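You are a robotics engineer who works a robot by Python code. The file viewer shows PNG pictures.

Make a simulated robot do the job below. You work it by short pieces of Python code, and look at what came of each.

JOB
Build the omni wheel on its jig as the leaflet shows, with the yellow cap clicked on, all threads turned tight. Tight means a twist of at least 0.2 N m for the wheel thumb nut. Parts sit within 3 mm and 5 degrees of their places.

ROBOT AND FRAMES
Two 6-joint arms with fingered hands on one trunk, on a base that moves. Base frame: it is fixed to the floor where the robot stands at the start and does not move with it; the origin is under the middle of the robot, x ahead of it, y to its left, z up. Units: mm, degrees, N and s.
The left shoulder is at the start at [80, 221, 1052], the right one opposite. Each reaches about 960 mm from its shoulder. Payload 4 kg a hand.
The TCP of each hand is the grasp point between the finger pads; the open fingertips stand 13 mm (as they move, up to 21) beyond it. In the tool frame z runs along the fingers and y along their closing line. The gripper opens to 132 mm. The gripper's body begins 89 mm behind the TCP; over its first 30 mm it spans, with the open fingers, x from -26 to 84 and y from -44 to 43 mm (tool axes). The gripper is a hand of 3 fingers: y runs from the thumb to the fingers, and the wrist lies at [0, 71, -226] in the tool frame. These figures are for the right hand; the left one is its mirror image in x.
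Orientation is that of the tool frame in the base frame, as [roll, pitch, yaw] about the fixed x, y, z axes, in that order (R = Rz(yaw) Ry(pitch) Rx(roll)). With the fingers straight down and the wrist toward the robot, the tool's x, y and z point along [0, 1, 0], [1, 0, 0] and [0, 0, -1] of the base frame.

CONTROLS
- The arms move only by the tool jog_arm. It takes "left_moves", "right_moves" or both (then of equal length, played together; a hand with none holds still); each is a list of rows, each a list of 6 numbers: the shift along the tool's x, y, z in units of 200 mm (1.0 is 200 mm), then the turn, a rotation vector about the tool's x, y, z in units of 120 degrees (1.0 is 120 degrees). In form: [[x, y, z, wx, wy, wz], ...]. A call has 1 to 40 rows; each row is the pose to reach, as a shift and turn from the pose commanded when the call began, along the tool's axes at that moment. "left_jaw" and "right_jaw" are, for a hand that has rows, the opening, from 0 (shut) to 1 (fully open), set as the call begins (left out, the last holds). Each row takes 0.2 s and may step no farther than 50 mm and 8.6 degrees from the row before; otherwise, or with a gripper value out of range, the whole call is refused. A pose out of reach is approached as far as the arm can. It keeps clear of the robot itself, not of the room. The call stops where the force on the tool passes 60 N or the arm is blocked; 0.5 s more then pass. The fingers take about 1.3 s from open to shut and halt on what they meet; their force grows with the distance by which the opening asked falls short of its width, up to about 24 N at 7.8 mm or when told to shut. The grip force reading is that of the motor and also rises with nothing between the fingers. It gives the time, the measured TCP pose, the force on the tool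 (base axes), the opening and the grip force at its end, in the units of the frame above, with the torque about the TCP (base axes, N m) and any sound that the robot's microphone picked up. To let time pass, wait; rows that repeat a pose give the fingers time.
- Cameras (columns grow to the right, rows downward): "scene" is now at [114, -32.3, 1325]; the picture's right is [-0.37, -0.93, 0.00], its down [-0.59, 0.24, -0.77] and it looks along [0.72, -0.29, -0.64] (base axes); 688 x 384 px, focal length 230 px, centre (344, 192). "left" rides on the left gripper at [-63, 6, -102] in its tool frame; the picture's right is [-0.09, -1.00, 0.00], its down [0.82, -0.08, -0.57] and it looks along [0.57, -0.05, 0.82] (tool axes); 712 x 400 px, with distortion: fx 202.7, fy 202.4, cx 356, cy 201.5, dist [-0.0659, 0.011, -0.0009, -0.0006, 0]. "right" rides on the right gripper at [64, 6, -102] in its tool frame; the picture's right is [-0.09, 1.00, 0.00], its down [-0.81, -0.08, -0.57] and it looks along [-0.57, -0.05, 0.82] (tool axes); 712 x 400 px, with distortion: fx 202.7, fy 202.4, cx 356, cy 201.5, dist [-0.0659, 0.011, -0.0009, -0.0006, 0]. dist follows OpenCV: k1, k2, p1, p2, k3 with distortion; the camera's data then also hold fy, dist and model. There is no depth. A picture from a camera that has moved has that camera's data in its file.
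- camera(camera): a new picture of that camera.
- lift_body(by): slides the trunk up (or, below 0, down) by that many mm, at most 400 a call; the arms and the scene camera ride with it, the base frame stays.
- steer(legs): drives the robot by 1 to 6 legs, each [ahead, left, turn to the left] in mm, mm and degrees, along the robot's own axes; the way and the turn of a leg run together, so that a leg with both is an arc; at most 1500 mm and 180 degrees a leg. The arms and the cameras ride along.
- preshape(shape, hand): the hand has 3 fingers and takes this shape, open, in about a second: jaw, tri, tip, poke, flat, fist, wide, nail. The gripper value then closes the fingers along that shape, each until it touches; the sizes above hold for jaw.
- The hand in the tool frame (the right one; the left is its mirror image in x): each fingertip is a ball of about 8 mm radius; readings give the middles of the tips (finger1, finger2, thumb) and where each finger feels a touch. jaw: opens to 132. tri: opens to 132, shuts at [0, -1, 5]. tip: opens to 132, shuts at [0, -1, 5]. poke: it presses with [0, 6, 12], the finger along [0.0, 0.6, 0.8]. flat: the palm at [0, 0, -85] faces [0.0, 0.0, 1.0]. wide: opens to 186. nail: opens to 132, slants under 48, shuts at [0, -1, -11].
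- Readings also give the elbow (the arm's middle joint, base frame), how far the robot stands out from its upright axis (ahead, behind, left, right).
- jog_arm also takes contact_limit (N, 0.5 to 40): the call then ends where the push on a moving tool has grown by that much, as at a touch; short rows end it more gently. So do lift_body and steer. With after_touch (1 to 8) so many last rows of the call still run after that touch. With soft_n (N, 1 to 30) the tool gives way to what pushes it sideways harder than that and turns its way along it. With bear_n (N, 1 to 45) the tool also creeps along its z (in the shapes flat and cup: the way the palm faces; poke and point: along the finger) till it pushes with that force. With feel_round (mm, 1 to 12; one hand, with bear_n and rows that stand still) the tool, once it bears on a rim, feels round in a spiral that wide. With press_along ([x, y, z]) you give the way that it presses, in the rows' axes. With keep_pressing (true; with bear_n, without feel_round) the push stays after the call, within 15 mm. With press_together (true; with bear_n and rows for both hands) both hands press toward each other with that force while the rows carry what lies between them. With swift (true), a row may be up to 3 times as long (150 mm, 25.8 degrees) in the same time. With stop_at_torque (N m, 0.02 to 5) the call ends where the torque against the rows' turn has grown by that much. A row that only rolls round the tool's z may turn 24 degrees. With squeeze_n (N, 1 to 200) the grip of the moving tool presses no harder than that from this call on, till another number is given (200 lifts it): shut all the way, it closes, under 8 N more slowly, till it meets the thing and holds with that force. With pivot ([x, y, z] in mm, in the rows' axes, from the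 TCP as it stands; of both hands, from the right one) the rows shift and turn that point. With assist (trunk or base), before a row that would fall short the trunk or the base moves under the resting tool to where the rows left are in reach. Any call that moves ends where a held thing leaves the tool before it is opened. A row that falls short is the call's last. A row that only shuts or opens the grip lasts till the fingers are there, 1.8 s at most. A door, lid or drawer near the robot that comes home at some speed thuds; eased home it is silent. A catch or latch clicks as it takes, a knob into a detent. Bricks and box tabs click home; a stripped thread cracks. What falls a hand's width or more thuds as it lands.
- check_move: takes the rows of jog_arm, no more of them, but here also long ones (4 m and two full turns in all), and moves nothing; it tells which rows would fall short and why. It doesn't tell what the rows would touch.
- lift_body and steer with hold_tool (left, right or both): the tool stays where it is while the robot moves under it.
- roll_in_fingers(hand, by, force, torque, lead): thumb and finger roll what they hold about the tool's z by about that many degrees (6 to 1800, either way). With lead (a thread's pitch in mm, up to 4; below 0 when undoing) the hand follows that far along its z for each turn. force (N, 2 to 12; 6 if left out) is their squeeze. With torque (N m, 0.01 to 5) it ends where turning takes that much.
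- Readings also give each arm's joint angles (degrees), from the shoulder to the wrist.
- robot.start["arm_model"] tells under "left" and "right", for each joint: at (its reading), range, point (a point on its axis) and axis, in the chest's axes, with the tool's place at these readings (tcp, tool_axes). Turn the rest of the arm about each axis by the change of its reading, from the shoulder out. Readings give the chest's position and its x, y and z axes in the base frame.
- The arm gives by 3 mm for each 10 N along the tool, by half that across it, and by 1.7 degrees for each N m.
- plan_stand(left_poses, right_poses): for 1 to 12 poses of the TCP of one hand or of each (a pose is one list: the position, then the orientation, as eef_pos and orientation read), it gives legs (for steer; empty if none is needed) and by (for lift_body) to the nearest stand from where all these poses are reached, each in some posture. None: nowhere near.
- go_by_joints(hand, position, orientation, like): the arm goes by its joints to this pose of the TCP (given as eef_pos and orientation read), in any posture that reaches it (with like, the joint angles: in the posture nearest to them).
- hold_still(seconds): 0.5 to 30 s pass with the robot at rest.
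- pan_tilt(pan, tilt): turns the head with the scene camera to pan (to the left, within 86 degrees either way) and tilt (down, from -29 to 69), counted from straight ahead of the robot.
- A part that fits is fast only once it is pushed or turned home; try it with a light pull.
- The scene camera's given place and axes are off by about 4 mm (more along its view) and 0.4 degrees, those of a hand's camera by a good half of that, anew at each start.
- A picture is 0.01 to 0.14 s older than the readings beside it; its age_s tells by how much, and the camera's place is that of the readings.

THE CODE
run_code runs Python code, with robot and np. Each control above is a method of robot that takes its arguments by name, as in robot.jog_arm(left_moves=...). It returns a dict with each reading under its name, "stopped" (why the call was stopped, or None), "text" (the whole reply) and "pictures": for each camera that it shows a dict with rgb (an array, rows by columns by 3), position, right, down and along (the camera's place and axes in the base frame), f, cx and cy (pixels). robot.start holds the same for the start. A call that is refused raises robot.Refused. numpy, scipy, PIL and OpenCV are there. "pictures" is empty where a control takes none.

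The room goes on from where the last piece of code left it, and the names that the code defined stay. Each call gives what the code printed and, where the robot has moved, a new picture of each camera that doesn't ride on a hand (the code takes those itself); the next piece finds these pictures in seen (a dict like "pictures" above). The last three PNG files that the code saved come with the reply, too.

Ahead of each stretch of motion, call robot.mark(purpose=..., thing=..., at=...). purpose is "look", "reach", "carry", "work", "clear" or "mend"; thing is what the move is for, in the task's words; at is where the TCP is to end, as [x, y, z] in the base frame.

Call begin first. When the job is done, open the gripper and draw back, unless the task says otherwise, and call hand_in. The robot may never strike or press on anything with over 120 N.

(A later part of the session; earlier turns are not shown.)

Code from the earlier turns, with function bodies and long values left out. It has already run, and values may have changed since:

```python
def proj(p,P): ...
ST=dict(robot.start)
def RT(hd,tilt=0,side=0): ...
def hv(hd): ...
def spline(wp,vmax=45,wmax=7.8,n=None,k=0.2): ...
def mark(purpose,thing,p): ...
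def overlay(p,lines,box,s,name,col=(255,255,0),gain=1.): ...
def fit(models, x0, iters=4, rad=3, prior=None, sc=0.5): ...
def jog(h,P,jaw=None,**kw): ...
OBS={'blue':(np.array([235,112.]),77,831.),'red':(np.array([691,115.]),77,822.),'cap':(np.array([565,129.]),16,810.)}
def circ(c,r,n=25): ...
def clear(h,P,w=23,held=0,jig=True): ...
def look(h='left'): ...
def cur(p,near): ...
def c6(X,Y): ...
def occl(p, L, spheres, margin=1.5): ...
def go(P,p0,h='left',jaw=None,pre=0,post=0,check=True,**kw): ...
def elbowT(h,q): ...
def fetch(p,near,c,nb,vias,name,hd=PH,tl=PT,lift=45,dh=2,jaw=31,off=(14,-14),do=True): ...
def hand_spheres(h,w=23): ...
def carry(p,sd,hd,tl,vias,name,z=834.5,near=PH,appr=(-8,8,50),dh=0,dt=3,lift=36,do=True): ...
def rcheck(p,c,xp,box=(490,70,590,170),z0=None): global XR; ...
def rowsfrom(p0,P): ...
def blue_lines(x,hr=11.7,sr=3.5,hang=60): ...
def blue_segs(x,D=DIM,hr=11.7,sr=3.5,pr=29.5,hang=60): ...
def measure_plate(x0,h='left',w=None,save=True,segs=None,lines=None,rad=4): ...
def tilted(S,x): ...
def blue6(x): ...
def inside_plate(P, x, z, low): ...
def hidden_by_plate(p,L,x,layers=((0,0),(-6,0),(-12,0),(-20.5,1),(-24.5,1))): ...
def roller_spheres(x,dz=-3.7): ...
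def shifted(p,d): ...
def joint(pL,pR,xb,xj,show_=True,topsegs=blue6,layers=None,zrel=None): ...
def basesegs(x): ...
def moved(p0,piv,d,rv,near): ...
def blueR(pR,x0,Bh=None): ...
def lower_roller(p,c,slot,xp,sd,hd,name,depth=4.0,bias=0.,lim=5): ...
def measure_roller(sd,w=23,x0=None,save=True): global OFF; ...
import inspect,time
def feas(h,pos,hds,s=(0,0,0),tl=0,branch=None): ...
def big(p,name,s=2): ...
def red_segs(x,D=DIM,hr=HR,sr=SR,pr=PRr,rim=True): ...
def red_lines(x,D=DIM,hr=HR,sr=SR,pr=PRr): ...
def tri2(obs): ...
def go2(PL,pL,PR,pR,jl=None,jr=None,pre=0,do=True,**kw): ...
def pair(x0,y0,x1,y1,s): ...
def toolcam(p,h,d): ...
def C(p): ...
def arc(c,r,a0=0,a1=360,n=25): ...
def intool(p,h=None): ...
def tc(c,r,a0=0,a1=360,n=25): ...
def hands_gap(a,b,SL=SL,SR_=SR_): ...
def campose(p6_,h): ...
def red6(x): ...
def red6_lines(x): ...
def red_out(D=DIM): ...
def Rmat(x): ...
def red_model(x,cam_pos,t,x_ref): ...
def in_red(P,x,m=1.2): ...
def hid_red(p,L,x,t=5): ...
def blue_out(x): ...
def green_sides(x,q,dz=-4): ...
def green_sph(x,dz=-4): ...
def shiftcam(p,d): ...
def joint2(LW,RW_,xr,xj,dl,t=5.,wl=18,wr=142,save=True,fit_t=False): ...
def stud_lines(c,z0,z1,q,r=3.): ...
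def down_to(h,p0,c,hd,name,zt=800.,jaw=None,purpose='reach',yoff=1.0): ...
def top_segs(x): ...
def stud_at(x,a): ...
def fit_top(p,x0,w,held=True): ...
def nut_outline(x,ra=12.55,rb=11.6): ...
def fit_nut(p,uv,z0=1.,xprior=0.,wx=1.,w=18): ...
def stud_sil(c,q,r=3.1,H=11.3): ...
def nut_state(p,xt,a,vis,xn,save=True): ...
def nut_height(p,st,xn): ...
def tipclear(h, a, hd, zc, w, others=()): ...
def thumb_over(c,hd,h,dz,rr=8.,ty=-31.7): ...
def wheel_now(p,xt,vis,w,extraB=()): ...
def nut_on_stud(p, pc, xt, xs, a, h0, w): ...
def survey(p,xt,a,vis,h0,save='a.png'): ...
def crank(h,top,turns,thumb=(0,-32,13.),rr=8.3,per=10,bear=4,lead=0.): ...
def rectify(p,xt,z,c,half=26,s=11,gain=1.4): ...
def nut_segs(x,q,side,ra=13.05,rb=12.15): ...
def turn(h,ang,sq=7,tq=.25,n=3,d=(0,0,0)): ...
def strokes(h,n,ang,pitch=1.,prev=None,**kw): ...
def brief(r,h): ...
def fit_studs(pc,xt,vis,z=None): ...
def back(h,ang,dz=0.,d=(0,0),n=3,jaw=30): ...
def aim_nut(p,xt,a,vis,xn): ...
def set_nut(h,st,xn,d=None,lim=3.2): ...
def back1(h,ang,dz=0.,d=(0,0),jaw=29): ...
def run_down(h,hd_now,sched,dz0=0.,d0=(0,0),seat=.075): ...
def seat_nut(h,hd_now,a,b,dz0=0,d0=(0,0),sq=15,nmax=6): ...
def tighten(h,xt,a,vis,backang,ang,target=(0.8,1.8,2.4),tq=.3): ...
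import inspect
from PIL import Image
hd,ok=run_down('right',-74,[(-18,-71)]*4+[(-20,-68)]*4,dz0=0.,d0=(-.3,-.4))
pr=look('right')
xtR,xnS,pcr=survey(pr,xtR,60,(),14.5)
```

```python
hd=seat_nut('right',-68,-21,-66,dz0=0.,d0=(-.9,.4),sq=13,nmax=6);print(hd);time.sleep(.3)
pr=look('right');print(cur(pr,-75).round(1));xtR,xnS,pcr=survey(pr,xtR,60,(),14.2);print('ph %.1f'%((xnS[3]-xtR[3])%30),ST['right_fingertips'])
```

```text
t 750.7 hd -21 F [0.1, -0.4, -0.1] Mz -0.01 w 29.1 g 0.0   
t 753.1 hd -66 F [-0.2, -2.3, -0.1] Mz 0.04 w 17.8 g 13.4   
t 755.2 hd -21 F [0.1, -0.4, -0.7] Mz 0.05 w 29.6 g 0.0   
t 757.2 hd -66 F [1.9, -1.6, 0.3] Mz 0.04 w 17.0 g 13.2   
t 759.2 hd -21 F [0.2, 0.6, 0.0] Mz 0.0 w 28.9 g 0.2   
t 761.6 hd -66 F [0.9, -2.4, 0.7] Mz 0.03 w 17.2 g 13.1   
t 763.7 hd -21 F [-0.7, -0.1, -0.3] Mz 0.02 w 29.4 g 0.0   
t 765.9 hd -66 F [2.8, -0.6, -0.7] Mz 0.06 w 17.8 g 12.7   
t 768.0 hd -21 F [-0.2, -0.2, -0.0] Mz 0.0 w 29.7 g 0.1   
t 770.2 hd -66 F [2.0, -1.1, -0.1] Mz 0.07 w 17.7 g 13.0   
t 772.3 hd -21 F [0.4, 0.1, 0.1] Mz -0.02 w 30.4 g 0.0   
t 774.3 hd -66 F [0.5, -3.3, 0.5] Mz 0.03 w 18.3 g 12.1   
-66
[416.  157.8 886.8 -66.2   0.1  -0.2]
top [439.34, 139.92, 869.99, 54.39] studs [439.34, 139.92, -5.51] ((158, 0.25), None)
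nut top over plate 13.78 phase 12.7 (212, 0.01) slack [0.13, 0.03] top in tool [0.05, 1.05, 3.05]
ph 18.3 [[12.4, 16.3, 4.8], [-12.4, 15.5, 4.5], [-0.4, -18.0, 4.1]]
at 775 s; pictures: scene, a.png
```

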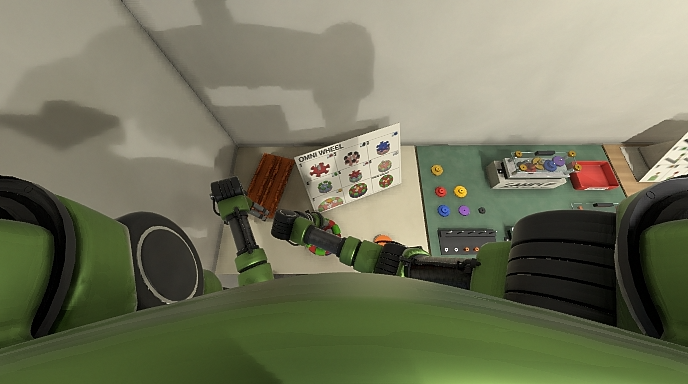

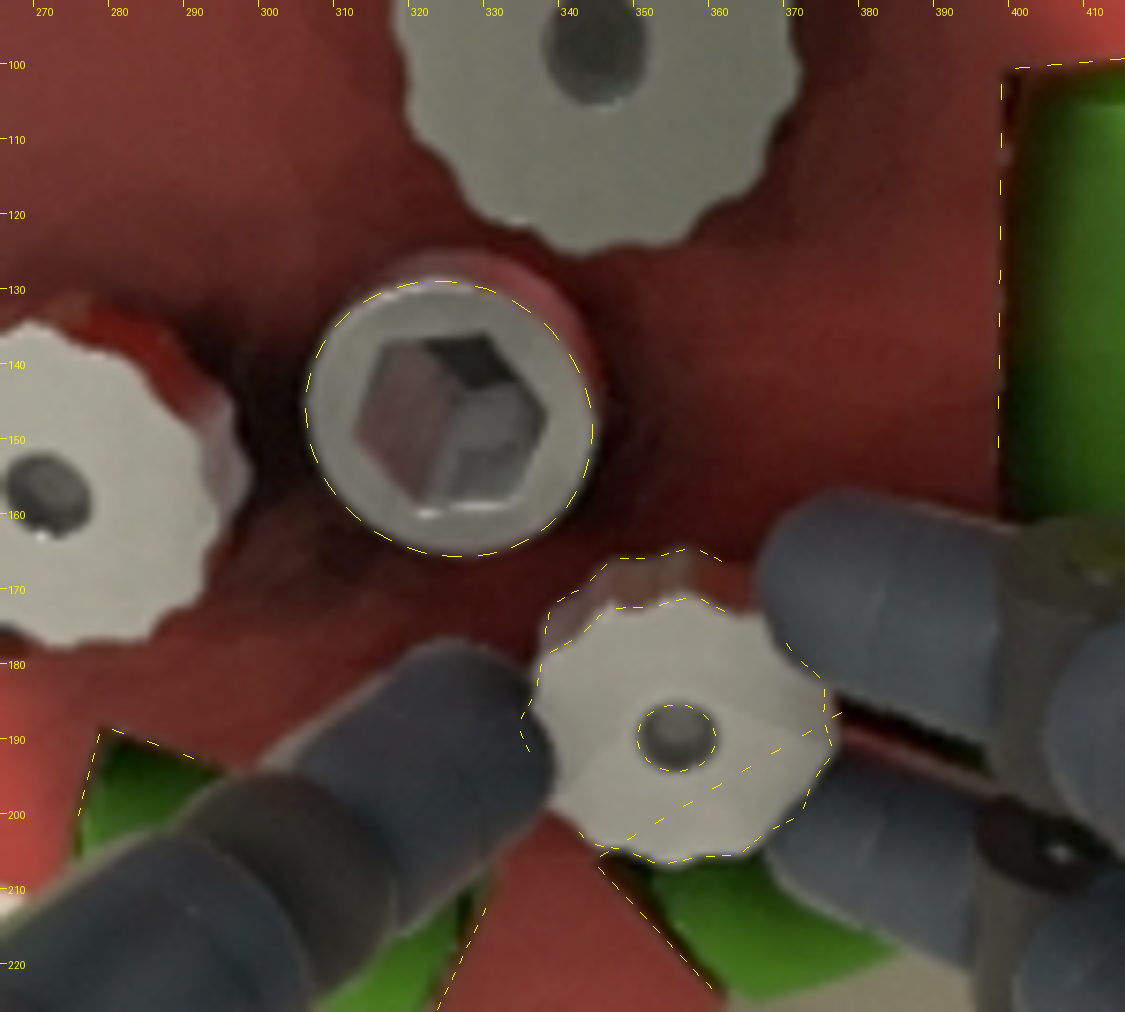

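```python
hd=seat_nut('right',-66,-21,-66,dz0=0.,d0=(0,-.3),sq=14,nmax=4);print(hd);time.sleep(.3)
pr=look('right');print(cur(pr,-75).round(1));xtR,xnS,pcr=survey(pr,xtR,60,(),13.8);print('ph %.1f'%((xnS[3]-xtR[3])%30),ST['right_fingertips'])
```

```text
t 780.8 hd -21 F [-1.1, -0.2, -1.1] Mz -0.01 w 30.1 g 0.2   
t 782.8 hd -66 F [2.3, -0.9, 0.2] Mz 0.07 w 19.9 g 13.9   
t 784.9 hd -21 F [0.6, -0.1, -0.2] Mz -0.01 w 29.8 g 0.0   
t 786.9 hd -66 F [2.4, -1.1, -1.2] Mz 0.18 w 18.5 g 13.4   
-66
[416.3 157.9 886.8 -66.    0.3  -0.3]
top [439.43, 139.82, 870.01, 54.25] studs [439.43, 139.82, -5.65] ((157, 0.24), None)
nut top over plate 13.92 phase 6.6 (213, 0.0) slack [0.01, -0.01] top in tool [0.03, 1.41, 2.89]
ph 12.3 [[11.8, 15.6, 4.9], [-12.0, 15.4, 4.9], [0.1, -16.9, 3.2]]
at 787 s; pictures: scene, a.png
```

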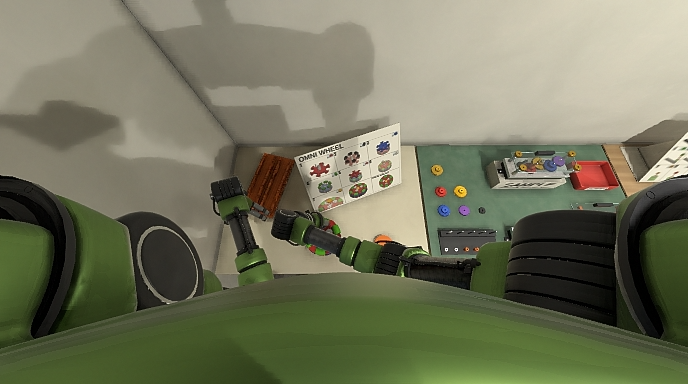

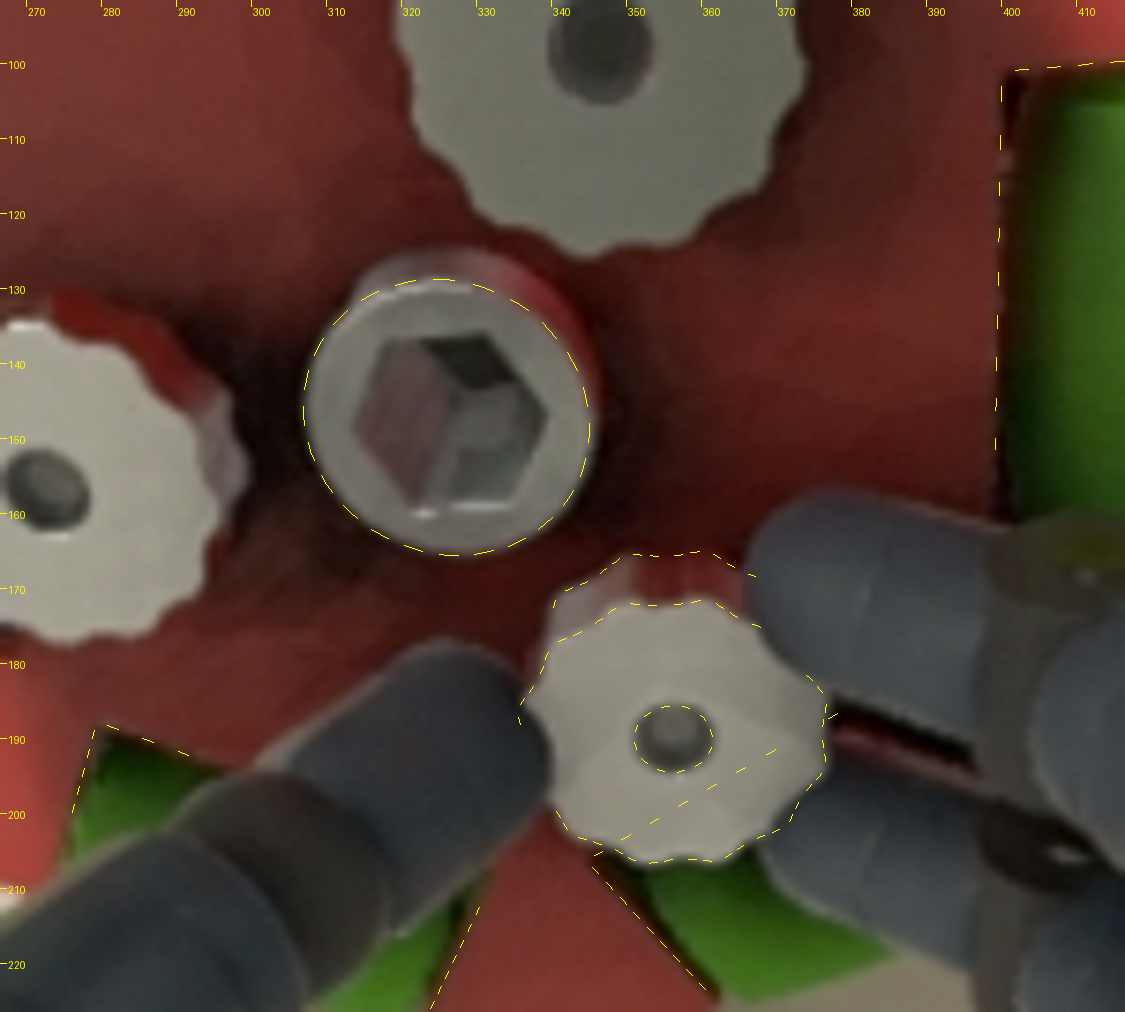

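```python
rows=[[0.]*6]+[[x/200,0,0,0,0,a/120] for x,a in((-.4,4),(-.9,9))]
r=jog('right',rows,jaw=0,squeeze_n=23,stop_at_torque=.15);brief(r,'right');print(ST['right_fingertips'],r.get('right_touch'),ST['right_wrist_torque']);time.sleep(.2)
pr=look('right');print(cur(pr,-75).round(1));xtR,xnS,pcr=survey(pr,xtR,60,(),13.8);print('ph %.1f'%((xnS[3]-xtR[3])%30))
```

```text
t 787.9 hd -75 F [5.3, -0.6, -0.2] Mz 0.23 w 18.4 g 23.1   
[[11.8, 15.6, 4.9], [-12.6, 15.1, 5.3], [0.1, -16.9, 3.2]] [[8.2, 12.6, 5.1], [-9.3, 10.8, 5.3], [0.7, -11.1, 3.0]] [0.04, 0.03, 0.23]
[415.3 158.1 888.7 -74.9  -0.   -0. ]
top [438.48, 139.63, 871.89, 54.08] studs [438.48, 139.63, -5.82] ((150, 0.18), None)
nut top over plate 14.00 phase 1.1 (209, 0.01) slack [-0.03, -0.02] top in tool [0.54, 1.4, 2.85]
ph 7.0
at 788 s; pictures: scene, a.png
```

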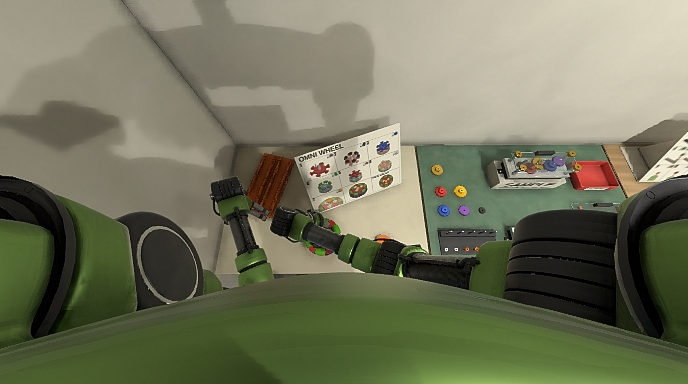

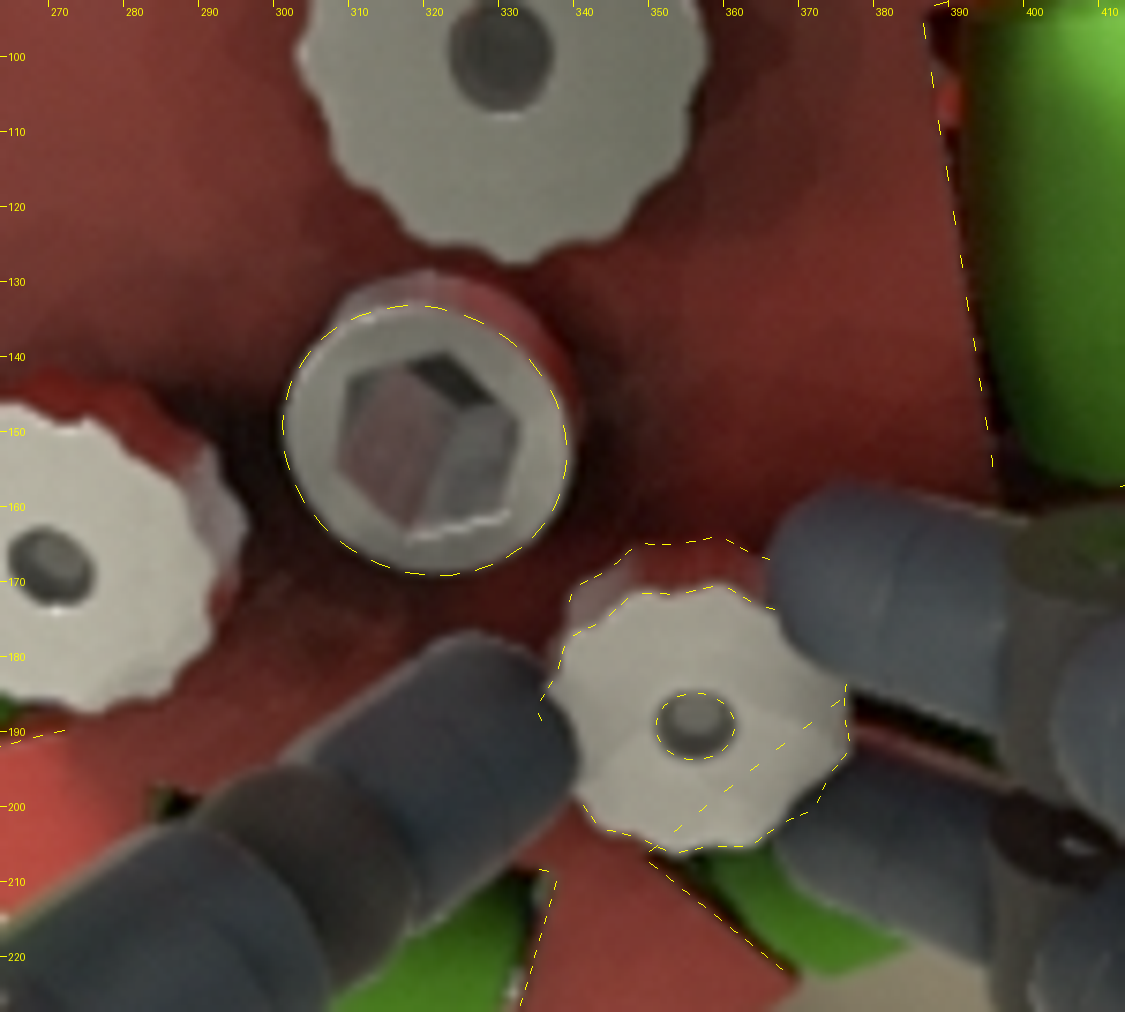

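```python
rows=[[x/200,0,0,0,0,a/120] for x,a in((0,2.5),(-.1,5.5))]
r=jog('right',rows,jaw=0,squeeze_n=24,stop_at_torque=.12);brief(r,'right');print(ST['right_fingertips'],r.get('right_touch'),ST['right_wrist_torque']);time.sleep(.2)
pr=look('right');print(cur(pr,-75).round(1),ST['right_wrist_torque']);xtR,xnS,pcr=survey(pr,xtR,60,(),13.8);print('ph %.1f'%((xnS[3]-xtR[3])%30))
```

```text
t 788.9 hd -80 F [3.4, -2.9, 0.1] Mz 0.25 w 18.7 g 24.2   
[[11.8, 15.6, 4.9], [-12.3, 15.0, 3.7], [0.1, -16.9, 3.2]] [[9.6, 12.1, 4.8], [-7.5, 10.8, 5.0], [1.4, -10.9, 2.0]] [0.04, 0.01, 0.25]
[416.  158.3 887.8 -80.1   0.3  -0.1] [0.04, 0.01, 0.25]
top [439.19, 140.07, 871.03, 54.13] studs [439.19, 140.07, -5.77] ((154, 0.24), None)
nut top over plate 13.93 phase 26.1 (209, 0.0) slack [0.02, -0.01] top in tool [0.45, 1.26, 2.8]
ph 1.9
at 789 s; pictures: scene, a.png
```

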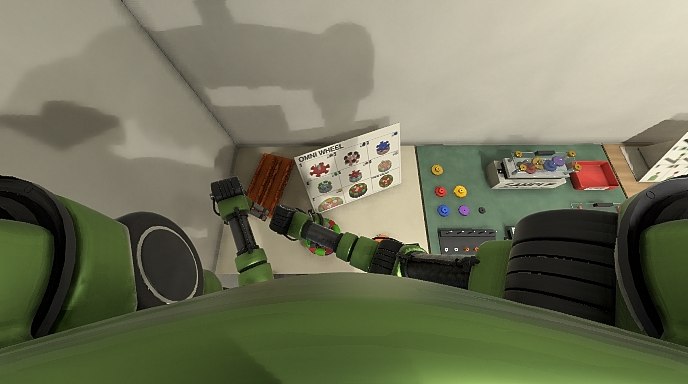

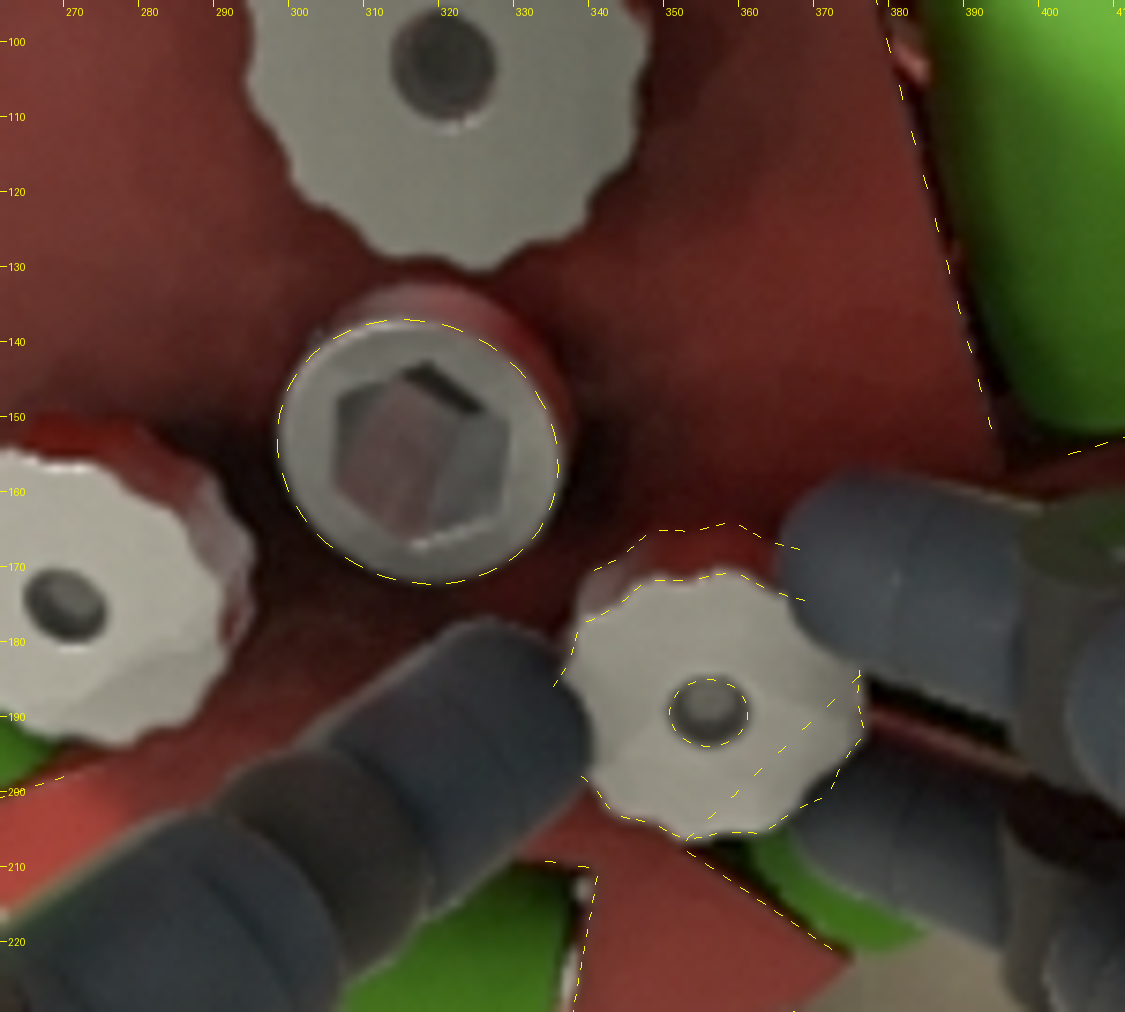

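```python
rows=[[x/200,0,0,0,0,a/120] for x,a in((-.1,2),(-.3,4))]
r=jog('right',rows,jaw=0,squeeze_n=24,stop_at_torque=.12);brief(r,'right');print(ST['right_fingertips'],r.get('right_touch'),ST['right_wrist_torque']);time.sleep(.2)
pr=look('right');print(cur(pr,-75).round(1),ST['right_wrist_torque']);xtR,xnS,pcr=survey(pr,xtR,60,(),13.8);print('ph %.1f'%((xnS[3]-xtR[3])%30))
```

```text
t 789.6 hd -82 F [3.7, -3.3, -2.8] Mz 0.32 w 18.8 g 24.1   
[[11.8, 15.6, 4.9], [-12.3, 15.0, 3.7], [0.1, -16.9, 3.2]] [[8.4, 12.0, 5.3], [-7.5, 10.0, 4.0], [1.4, -11.0, 3.4]] [0.0, 0.01, 0.32]
[415.7 159.  887.2 -82.    0.2  -0.1] [0.0, 0.01, 0.32]
top [439.0, 140.56, 870.95, 54.16] studs [439.0, 140.56, -5.74] ((158, 0.24), None)
nut top over plate 13.87 phase 25.8 (210, 0.0) slack [-0.08, -0.01] top in tool [0.78, 1.26, 2.39]
ph 1.7
at 790 s; pictures: scene, a.png
```

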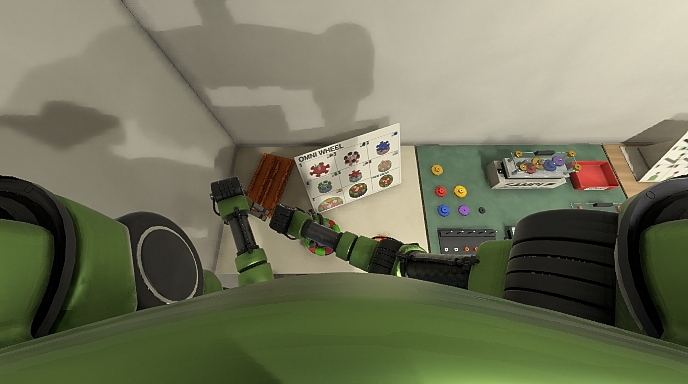

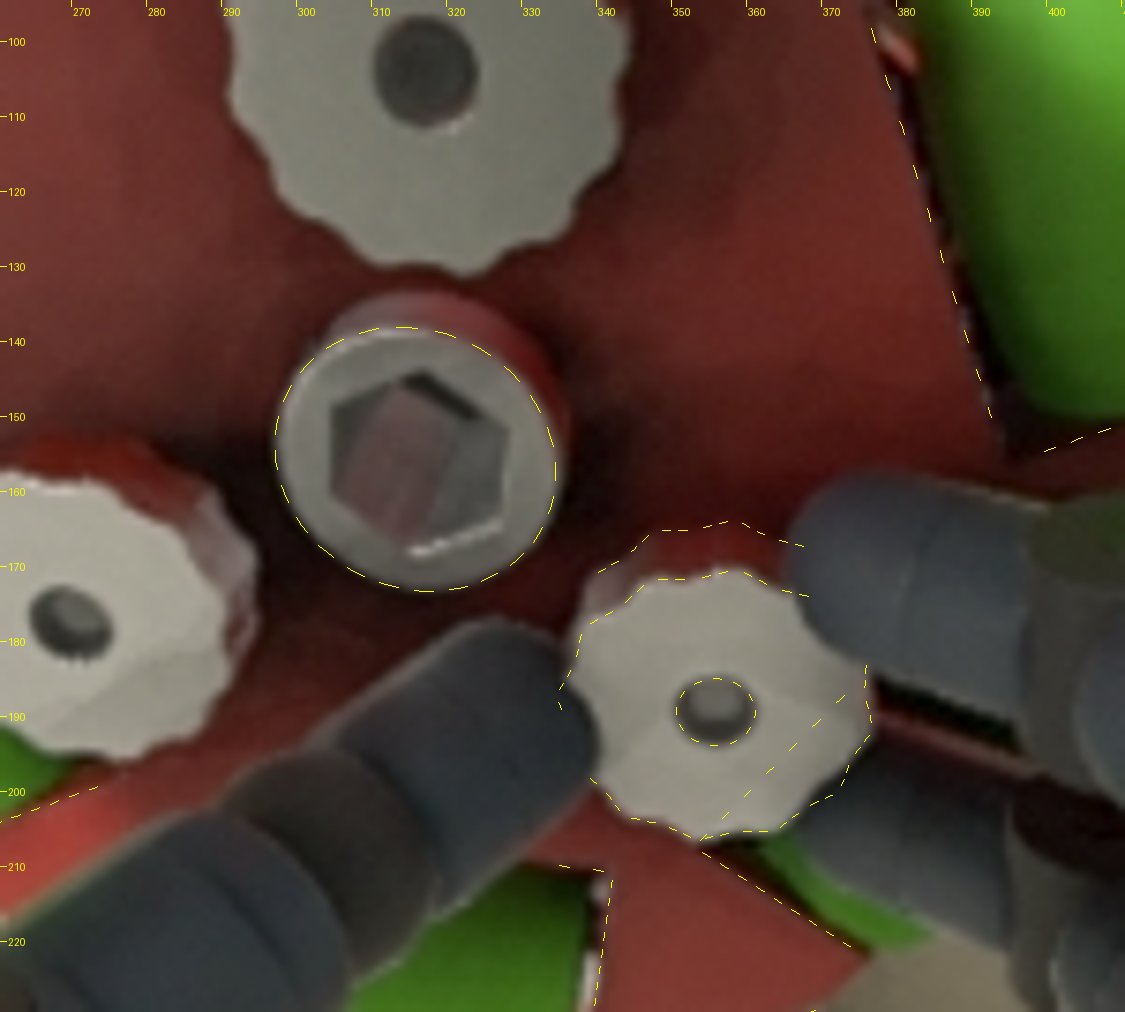

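```python
print([l for l in r['text'].split('\n') if 'reach' in l or 'allow' in l or 'joint' in l])
pv=pcr['R'].T@(np.r_[xtR[:2],pcr['T'][2]]-pcr['T']);print(pv)
mark('work','omni wheel',np.r_[xtR[:2],886]+30*hv(59.3))
rows=[[0.]*6]+[[0,0,0,0,0,-a/120] for a in(2,4.5,6.5)]
r=jog('right',rows,jaw=0,squeeze_n=8,pivot=[float(pv[0]),float(pv[1]),0.]);brief(r,'right');time.sleep(.3)
pr=look('right');print(cur(pr,-75).round(1),ST['right_wrist_torque']);xtR,xnS,pcr=survey(pr,xtR+[0,0,0,3],60,(),13.8);print('ph %.1f'%((xnS[3]-xtR[3])%30))
```

```text
['left_joint angles: [24.8, -16.0, 0.0, 109.9, -13.7, -79.4, -136.0]', 'right_joint angles: [-65.3, 11.6, 0.0, 70.3, 157.3, 115.5, 143.5]', "right joints allow a turn about the tool's z of: [0.0, -120.0]"]
[ 21.5 -20.5   0.1]
t 791.0 hd -76 F [-0.2, -3.9, -2.6] Mz 0.04 w 19.5 g 8.7   
[413.8 158.1 887.3 -76.4   0.1   0. ] [-0.04, 0.02, 0.04]
top [438.34, 139.92, 870.82, 54.43] studs [438.34, 139.92, -5.47] ((154, 0.25), None)
nut top over plate 13.88 phase 26.4 (215, 0.0) slack [0.0, -0.0] top in tool [0.73, 0.06, 2.61]
ph 1.9
at 791 s; pictures: scene, a.png
```

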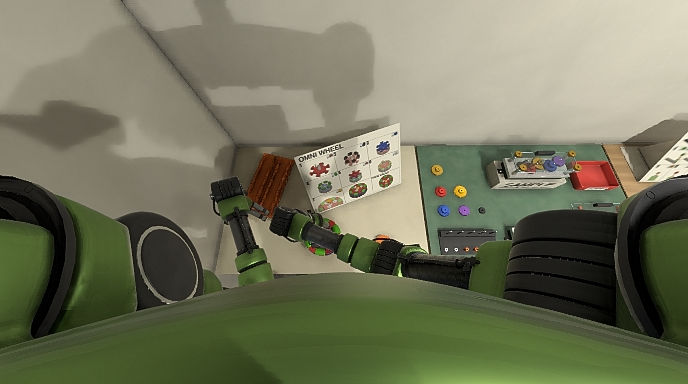

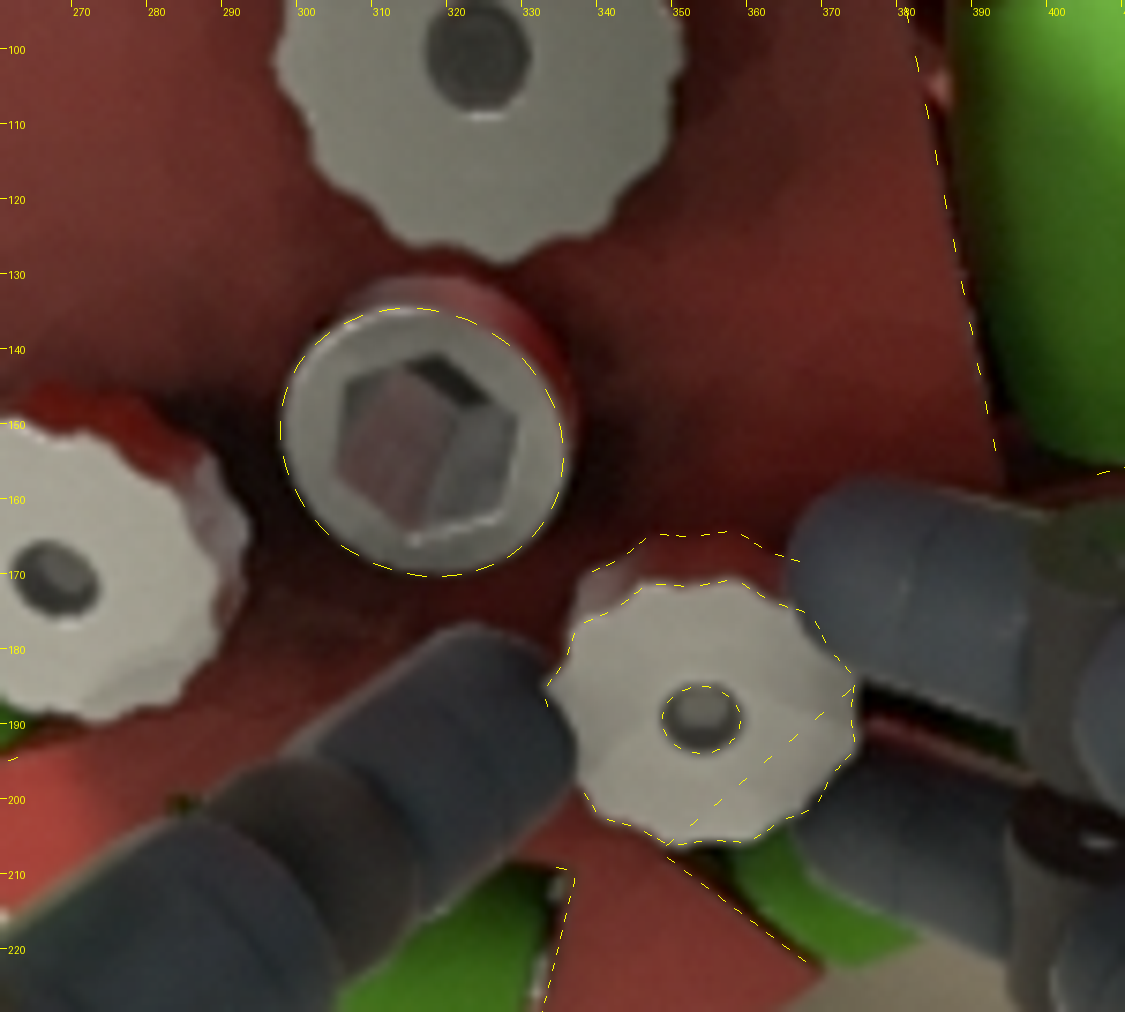

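```python
pv=pcr['R'].T@(np.r_[xtR[:2],pcr['T'][2]]-pcr['T'])
rows=[[0,0,-.7/200,0,0,-a/120] for a in(1.5,3.5,5.5)]
r=jog('right',rows,jaw=0,squeeze_n=10,pivot=[float(pv[0]),float(pv[1]),0.],contact_limit=7);brief(r,'right');time.sleep(.3)
pr=look('right');print(cur(pr,-75).round(1),ST['right_wrist_torque']);xtR,xnS,pcr=survey(pr,xtR+[0,0,0,2],60,(),13.8);print('ph %.1f'%((xnS[3]-xtR[3])%30))
```

```text
t 792.1 hd -71 F [-0.4, -5.0, -1.4] Mz 0.07 w 19.5 g 10.0   
[411.1 156.3 887.5 -70.7   0.2  -0.1] [-0.02, 0.01, 0.07]
top [437.42, 140.89, 870.96, 60.35] studs [437.42, 140.89, 0.45] ((159, 0.25), None)
nut top over plate 14.02 phase 2.5 (217, 0.0) slack [0.07, 0.01] top in tool [0.69, -0.07, 2.54]
ph 2.2
at 792 s; pictures: scene, a.png
```

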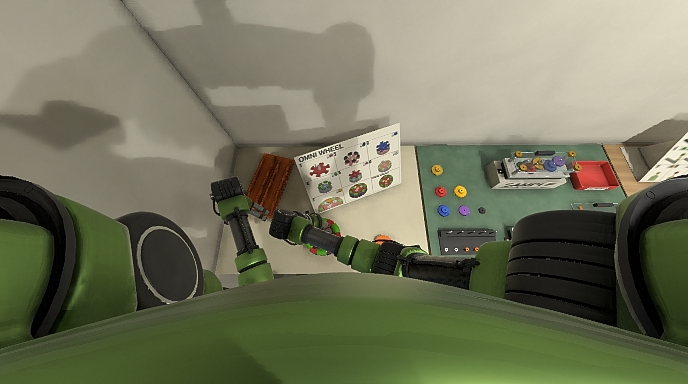

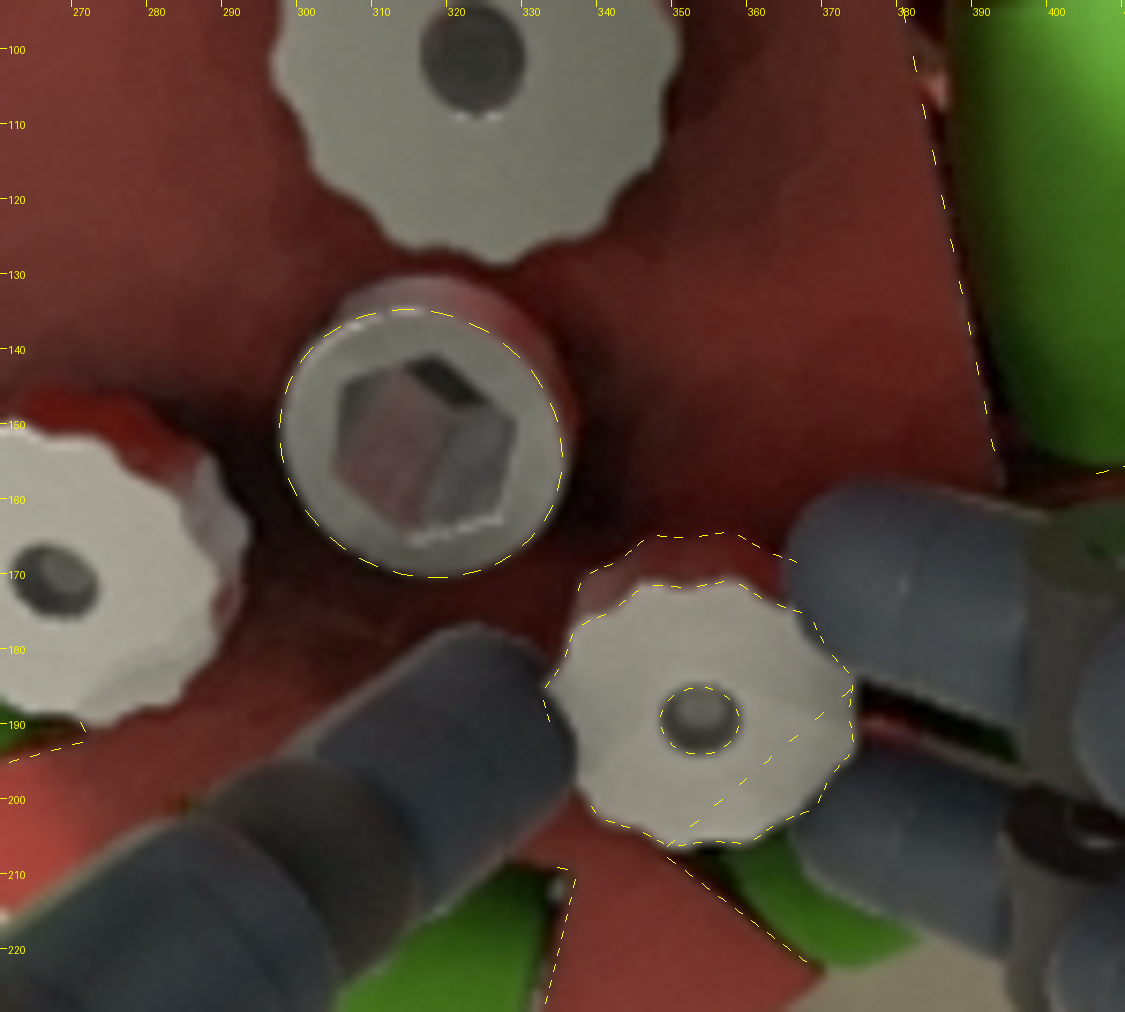

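```python
NUTS_ON=[180,-60,60];OBS['wheel']=(np.array([438.2,140.]),76,885.)
CAP=np.array([564.6,127.2])
hovC=np.r_[CAP,848,0,0,0];hovC[:3]-=RT(0)@[0,2,0]
mark('clear','thumb nut',pcr['T']+[0,0,25])
r=jog('right',[[0.]*6],jaw=29);brief(r,'right');time.sleep(.3)
pr=look('right');p0=cur(pr,-71);xtR,xnS,pcr=survey(pr,xtR,60,(),13.9);print('ph %.1f'%((xnS[3]-xtR[3])%30),p0.round(1))
W=[p0+[0,0,9,0,0,0],p0+[0,0,22,2,0,0],[450,150,924,-52,0,0],[520,136,922,-25,0,0],[560,130,897,-6,0,0],hovC+[0,0,18,0,0,0],hovC]
P=np.r_[[W[0]],spline(W)];print(P.round(0));print(clear('right',P[2:],42))
print(robot.check_move(right_moves=rowsfrom(p0,P))['text'])
```

```text
t 794.0 hd -71 F [0.4, -0.9, -1.3] Mz 0.0 w 26.9 g 0.2 [None, [-15.6, 17.0, 12.6], None]  
top [437.45, 140.85, 870.9, 60.39] studs [437.45, 140.85, 0.49] ((150, 0.24), None)
nut top over plate 14.12 phase 2.6 (223, 0.01) slack [-0.06, -0.04] top in tool [0.85, 0.09, 2.53]
ph 2.2 [411.1 156.4 887.6 -70.7   0.2  -0.2]
[[411. 156. 897. -71.   0.  -0.]
 [411. 156. 910. -69.   0.  -0.]
 [418. 155. 918. -64.   0.  -0.]
 [439. 152. 923. -56.   0.  -0.]
 [459. 148. 924. -49.   0.   0.]
 [479. 144. 924. -41.   0.   0.]
 [499. 140. 923. -34.   0.   0.]
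 [518. 136. 922. -26.   0.   0.]
 [536. 134. 918. -18.   0.   0.]
 [553. 131. 907. -11.   0.   0.]
 [562. 130. 889.  -3.   0.   0.]
 [565. 129. 862.   0.   0.   0.]
 [565. 129. 848.   0.   0.   0.]]
{'cap': (27.7, 10), 'wheel': (19.1, 0), 'hub': (32.5, 0), 'stud': (29.8, 0)}
every row is in reach
right fingertips at the last pose, as now bent (base frame): [[549.0, -304.0, 840.0], [559.0, -282.0, 840.0], [592.0, -311.0, 841.0]]
at 796 s; pictures: scene, a.png
```

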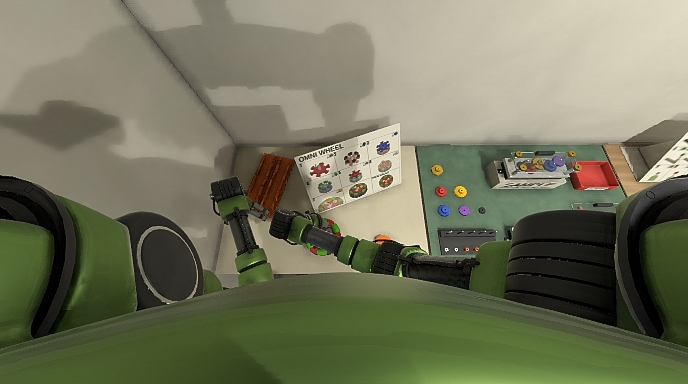

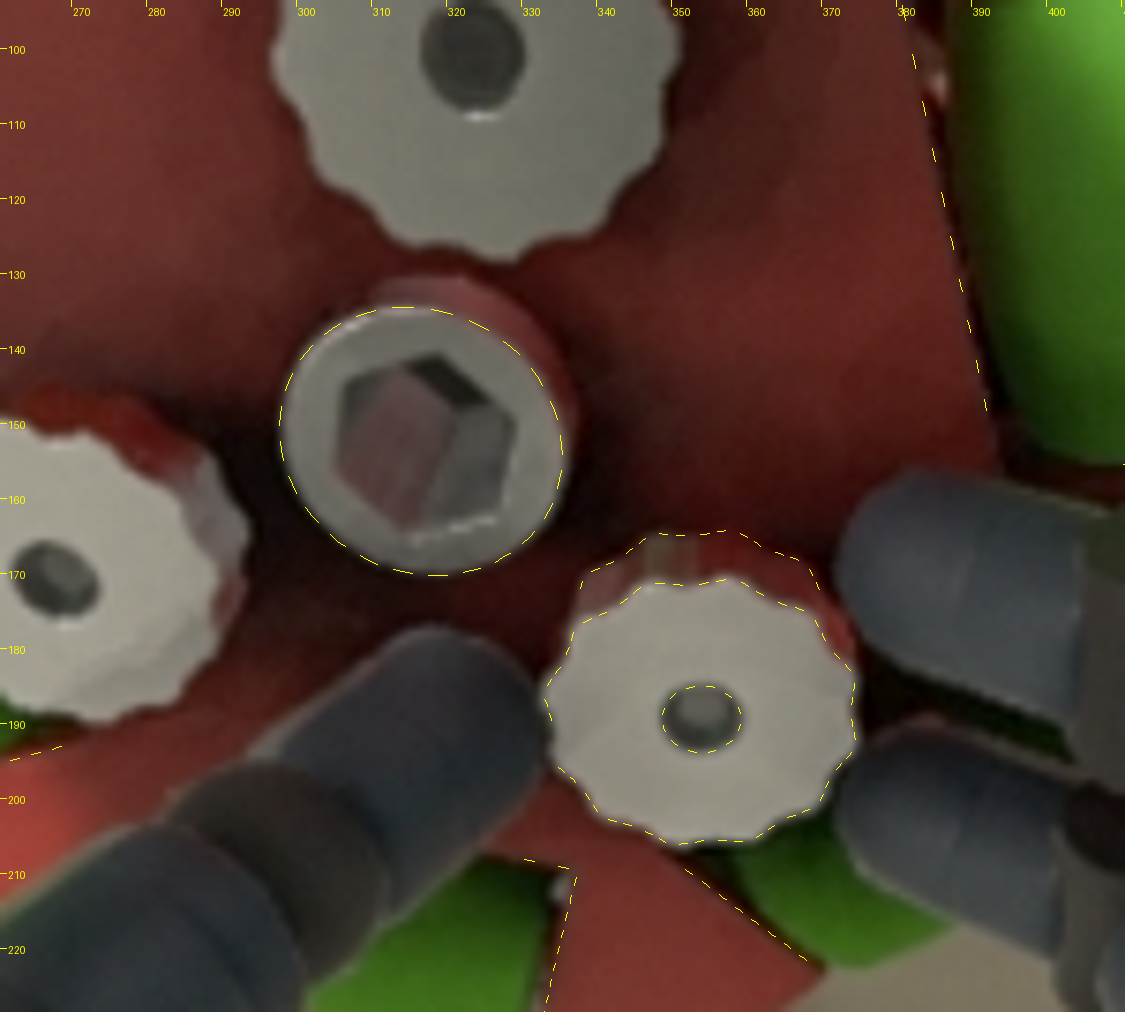

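```python
mark('reach','yellow cap',hovC)
r=go(P,p0,h='right');time.sleep(.5)
pr=look('right');RC1=pr;print(cur(pr,0).round(1))
Image.fromarray(pr['rgb']).resize((1424,800),Image.LANCZOS).save('b.png')
pcr=C(pr);c=np.r_[CAP,809.6];m=proj(pcr,c)[0]
overlay(pcr,[circ(c,14.7),circ(c-[0,0,9.6],14.7)],(m[0]-45,m[1]-45,m[0]+45,m[1]+35),11,'a.png',gain=1.2)
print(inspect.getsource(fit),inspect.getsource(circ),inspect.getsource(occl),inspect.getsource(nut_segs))
```

```text
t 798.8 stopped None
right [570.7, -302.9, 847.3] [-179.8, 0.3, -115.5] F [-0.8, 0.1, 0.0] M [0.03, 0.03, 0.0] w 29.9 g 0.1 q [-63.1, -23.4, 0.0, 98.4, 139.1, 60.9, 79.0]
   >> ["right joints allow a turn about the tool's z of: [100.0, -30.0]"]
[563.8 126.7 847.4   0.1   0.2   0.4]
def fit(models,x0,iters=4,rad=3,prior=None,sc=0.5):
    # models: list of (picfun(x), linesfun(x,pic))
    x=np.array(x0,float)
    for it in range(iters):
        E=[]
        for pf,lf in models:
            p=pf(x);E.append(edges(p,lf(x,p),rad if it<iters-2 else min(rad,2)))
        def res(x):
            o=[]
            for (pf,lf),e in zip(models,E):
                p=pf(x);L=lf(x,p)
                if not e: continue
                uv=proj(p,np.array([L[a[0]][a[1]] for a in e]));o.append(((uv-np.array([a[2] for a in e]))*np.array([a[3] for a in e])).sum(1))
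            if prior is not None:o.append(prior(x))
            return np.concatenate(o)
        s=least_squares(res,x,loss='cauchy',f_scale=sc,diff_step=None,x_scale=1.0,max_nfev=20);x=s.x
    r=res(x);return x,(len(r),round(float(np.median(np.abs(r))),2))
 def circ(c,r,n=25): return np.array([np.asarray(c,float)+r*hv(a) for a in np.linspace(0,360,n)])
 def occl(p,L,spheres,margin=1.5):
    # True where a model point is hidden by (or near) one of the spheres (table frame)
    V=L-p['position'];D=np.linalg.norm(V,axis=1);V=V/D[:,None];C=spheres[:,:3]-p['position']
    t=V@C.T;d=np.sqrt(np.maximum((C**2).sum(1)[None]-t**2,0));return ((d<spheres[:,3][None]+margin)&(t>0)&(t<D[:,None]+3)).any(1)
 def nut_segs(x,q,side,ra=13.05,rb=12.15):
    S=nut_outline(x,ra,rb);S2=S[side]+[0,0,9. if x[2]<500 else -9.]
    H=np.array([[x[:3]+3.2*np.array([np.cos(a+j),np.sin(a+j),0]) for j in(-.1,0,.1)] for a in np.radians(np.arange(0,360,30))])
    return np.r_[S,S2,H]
at 799 s; pictures: scene, b.png, a.png
```

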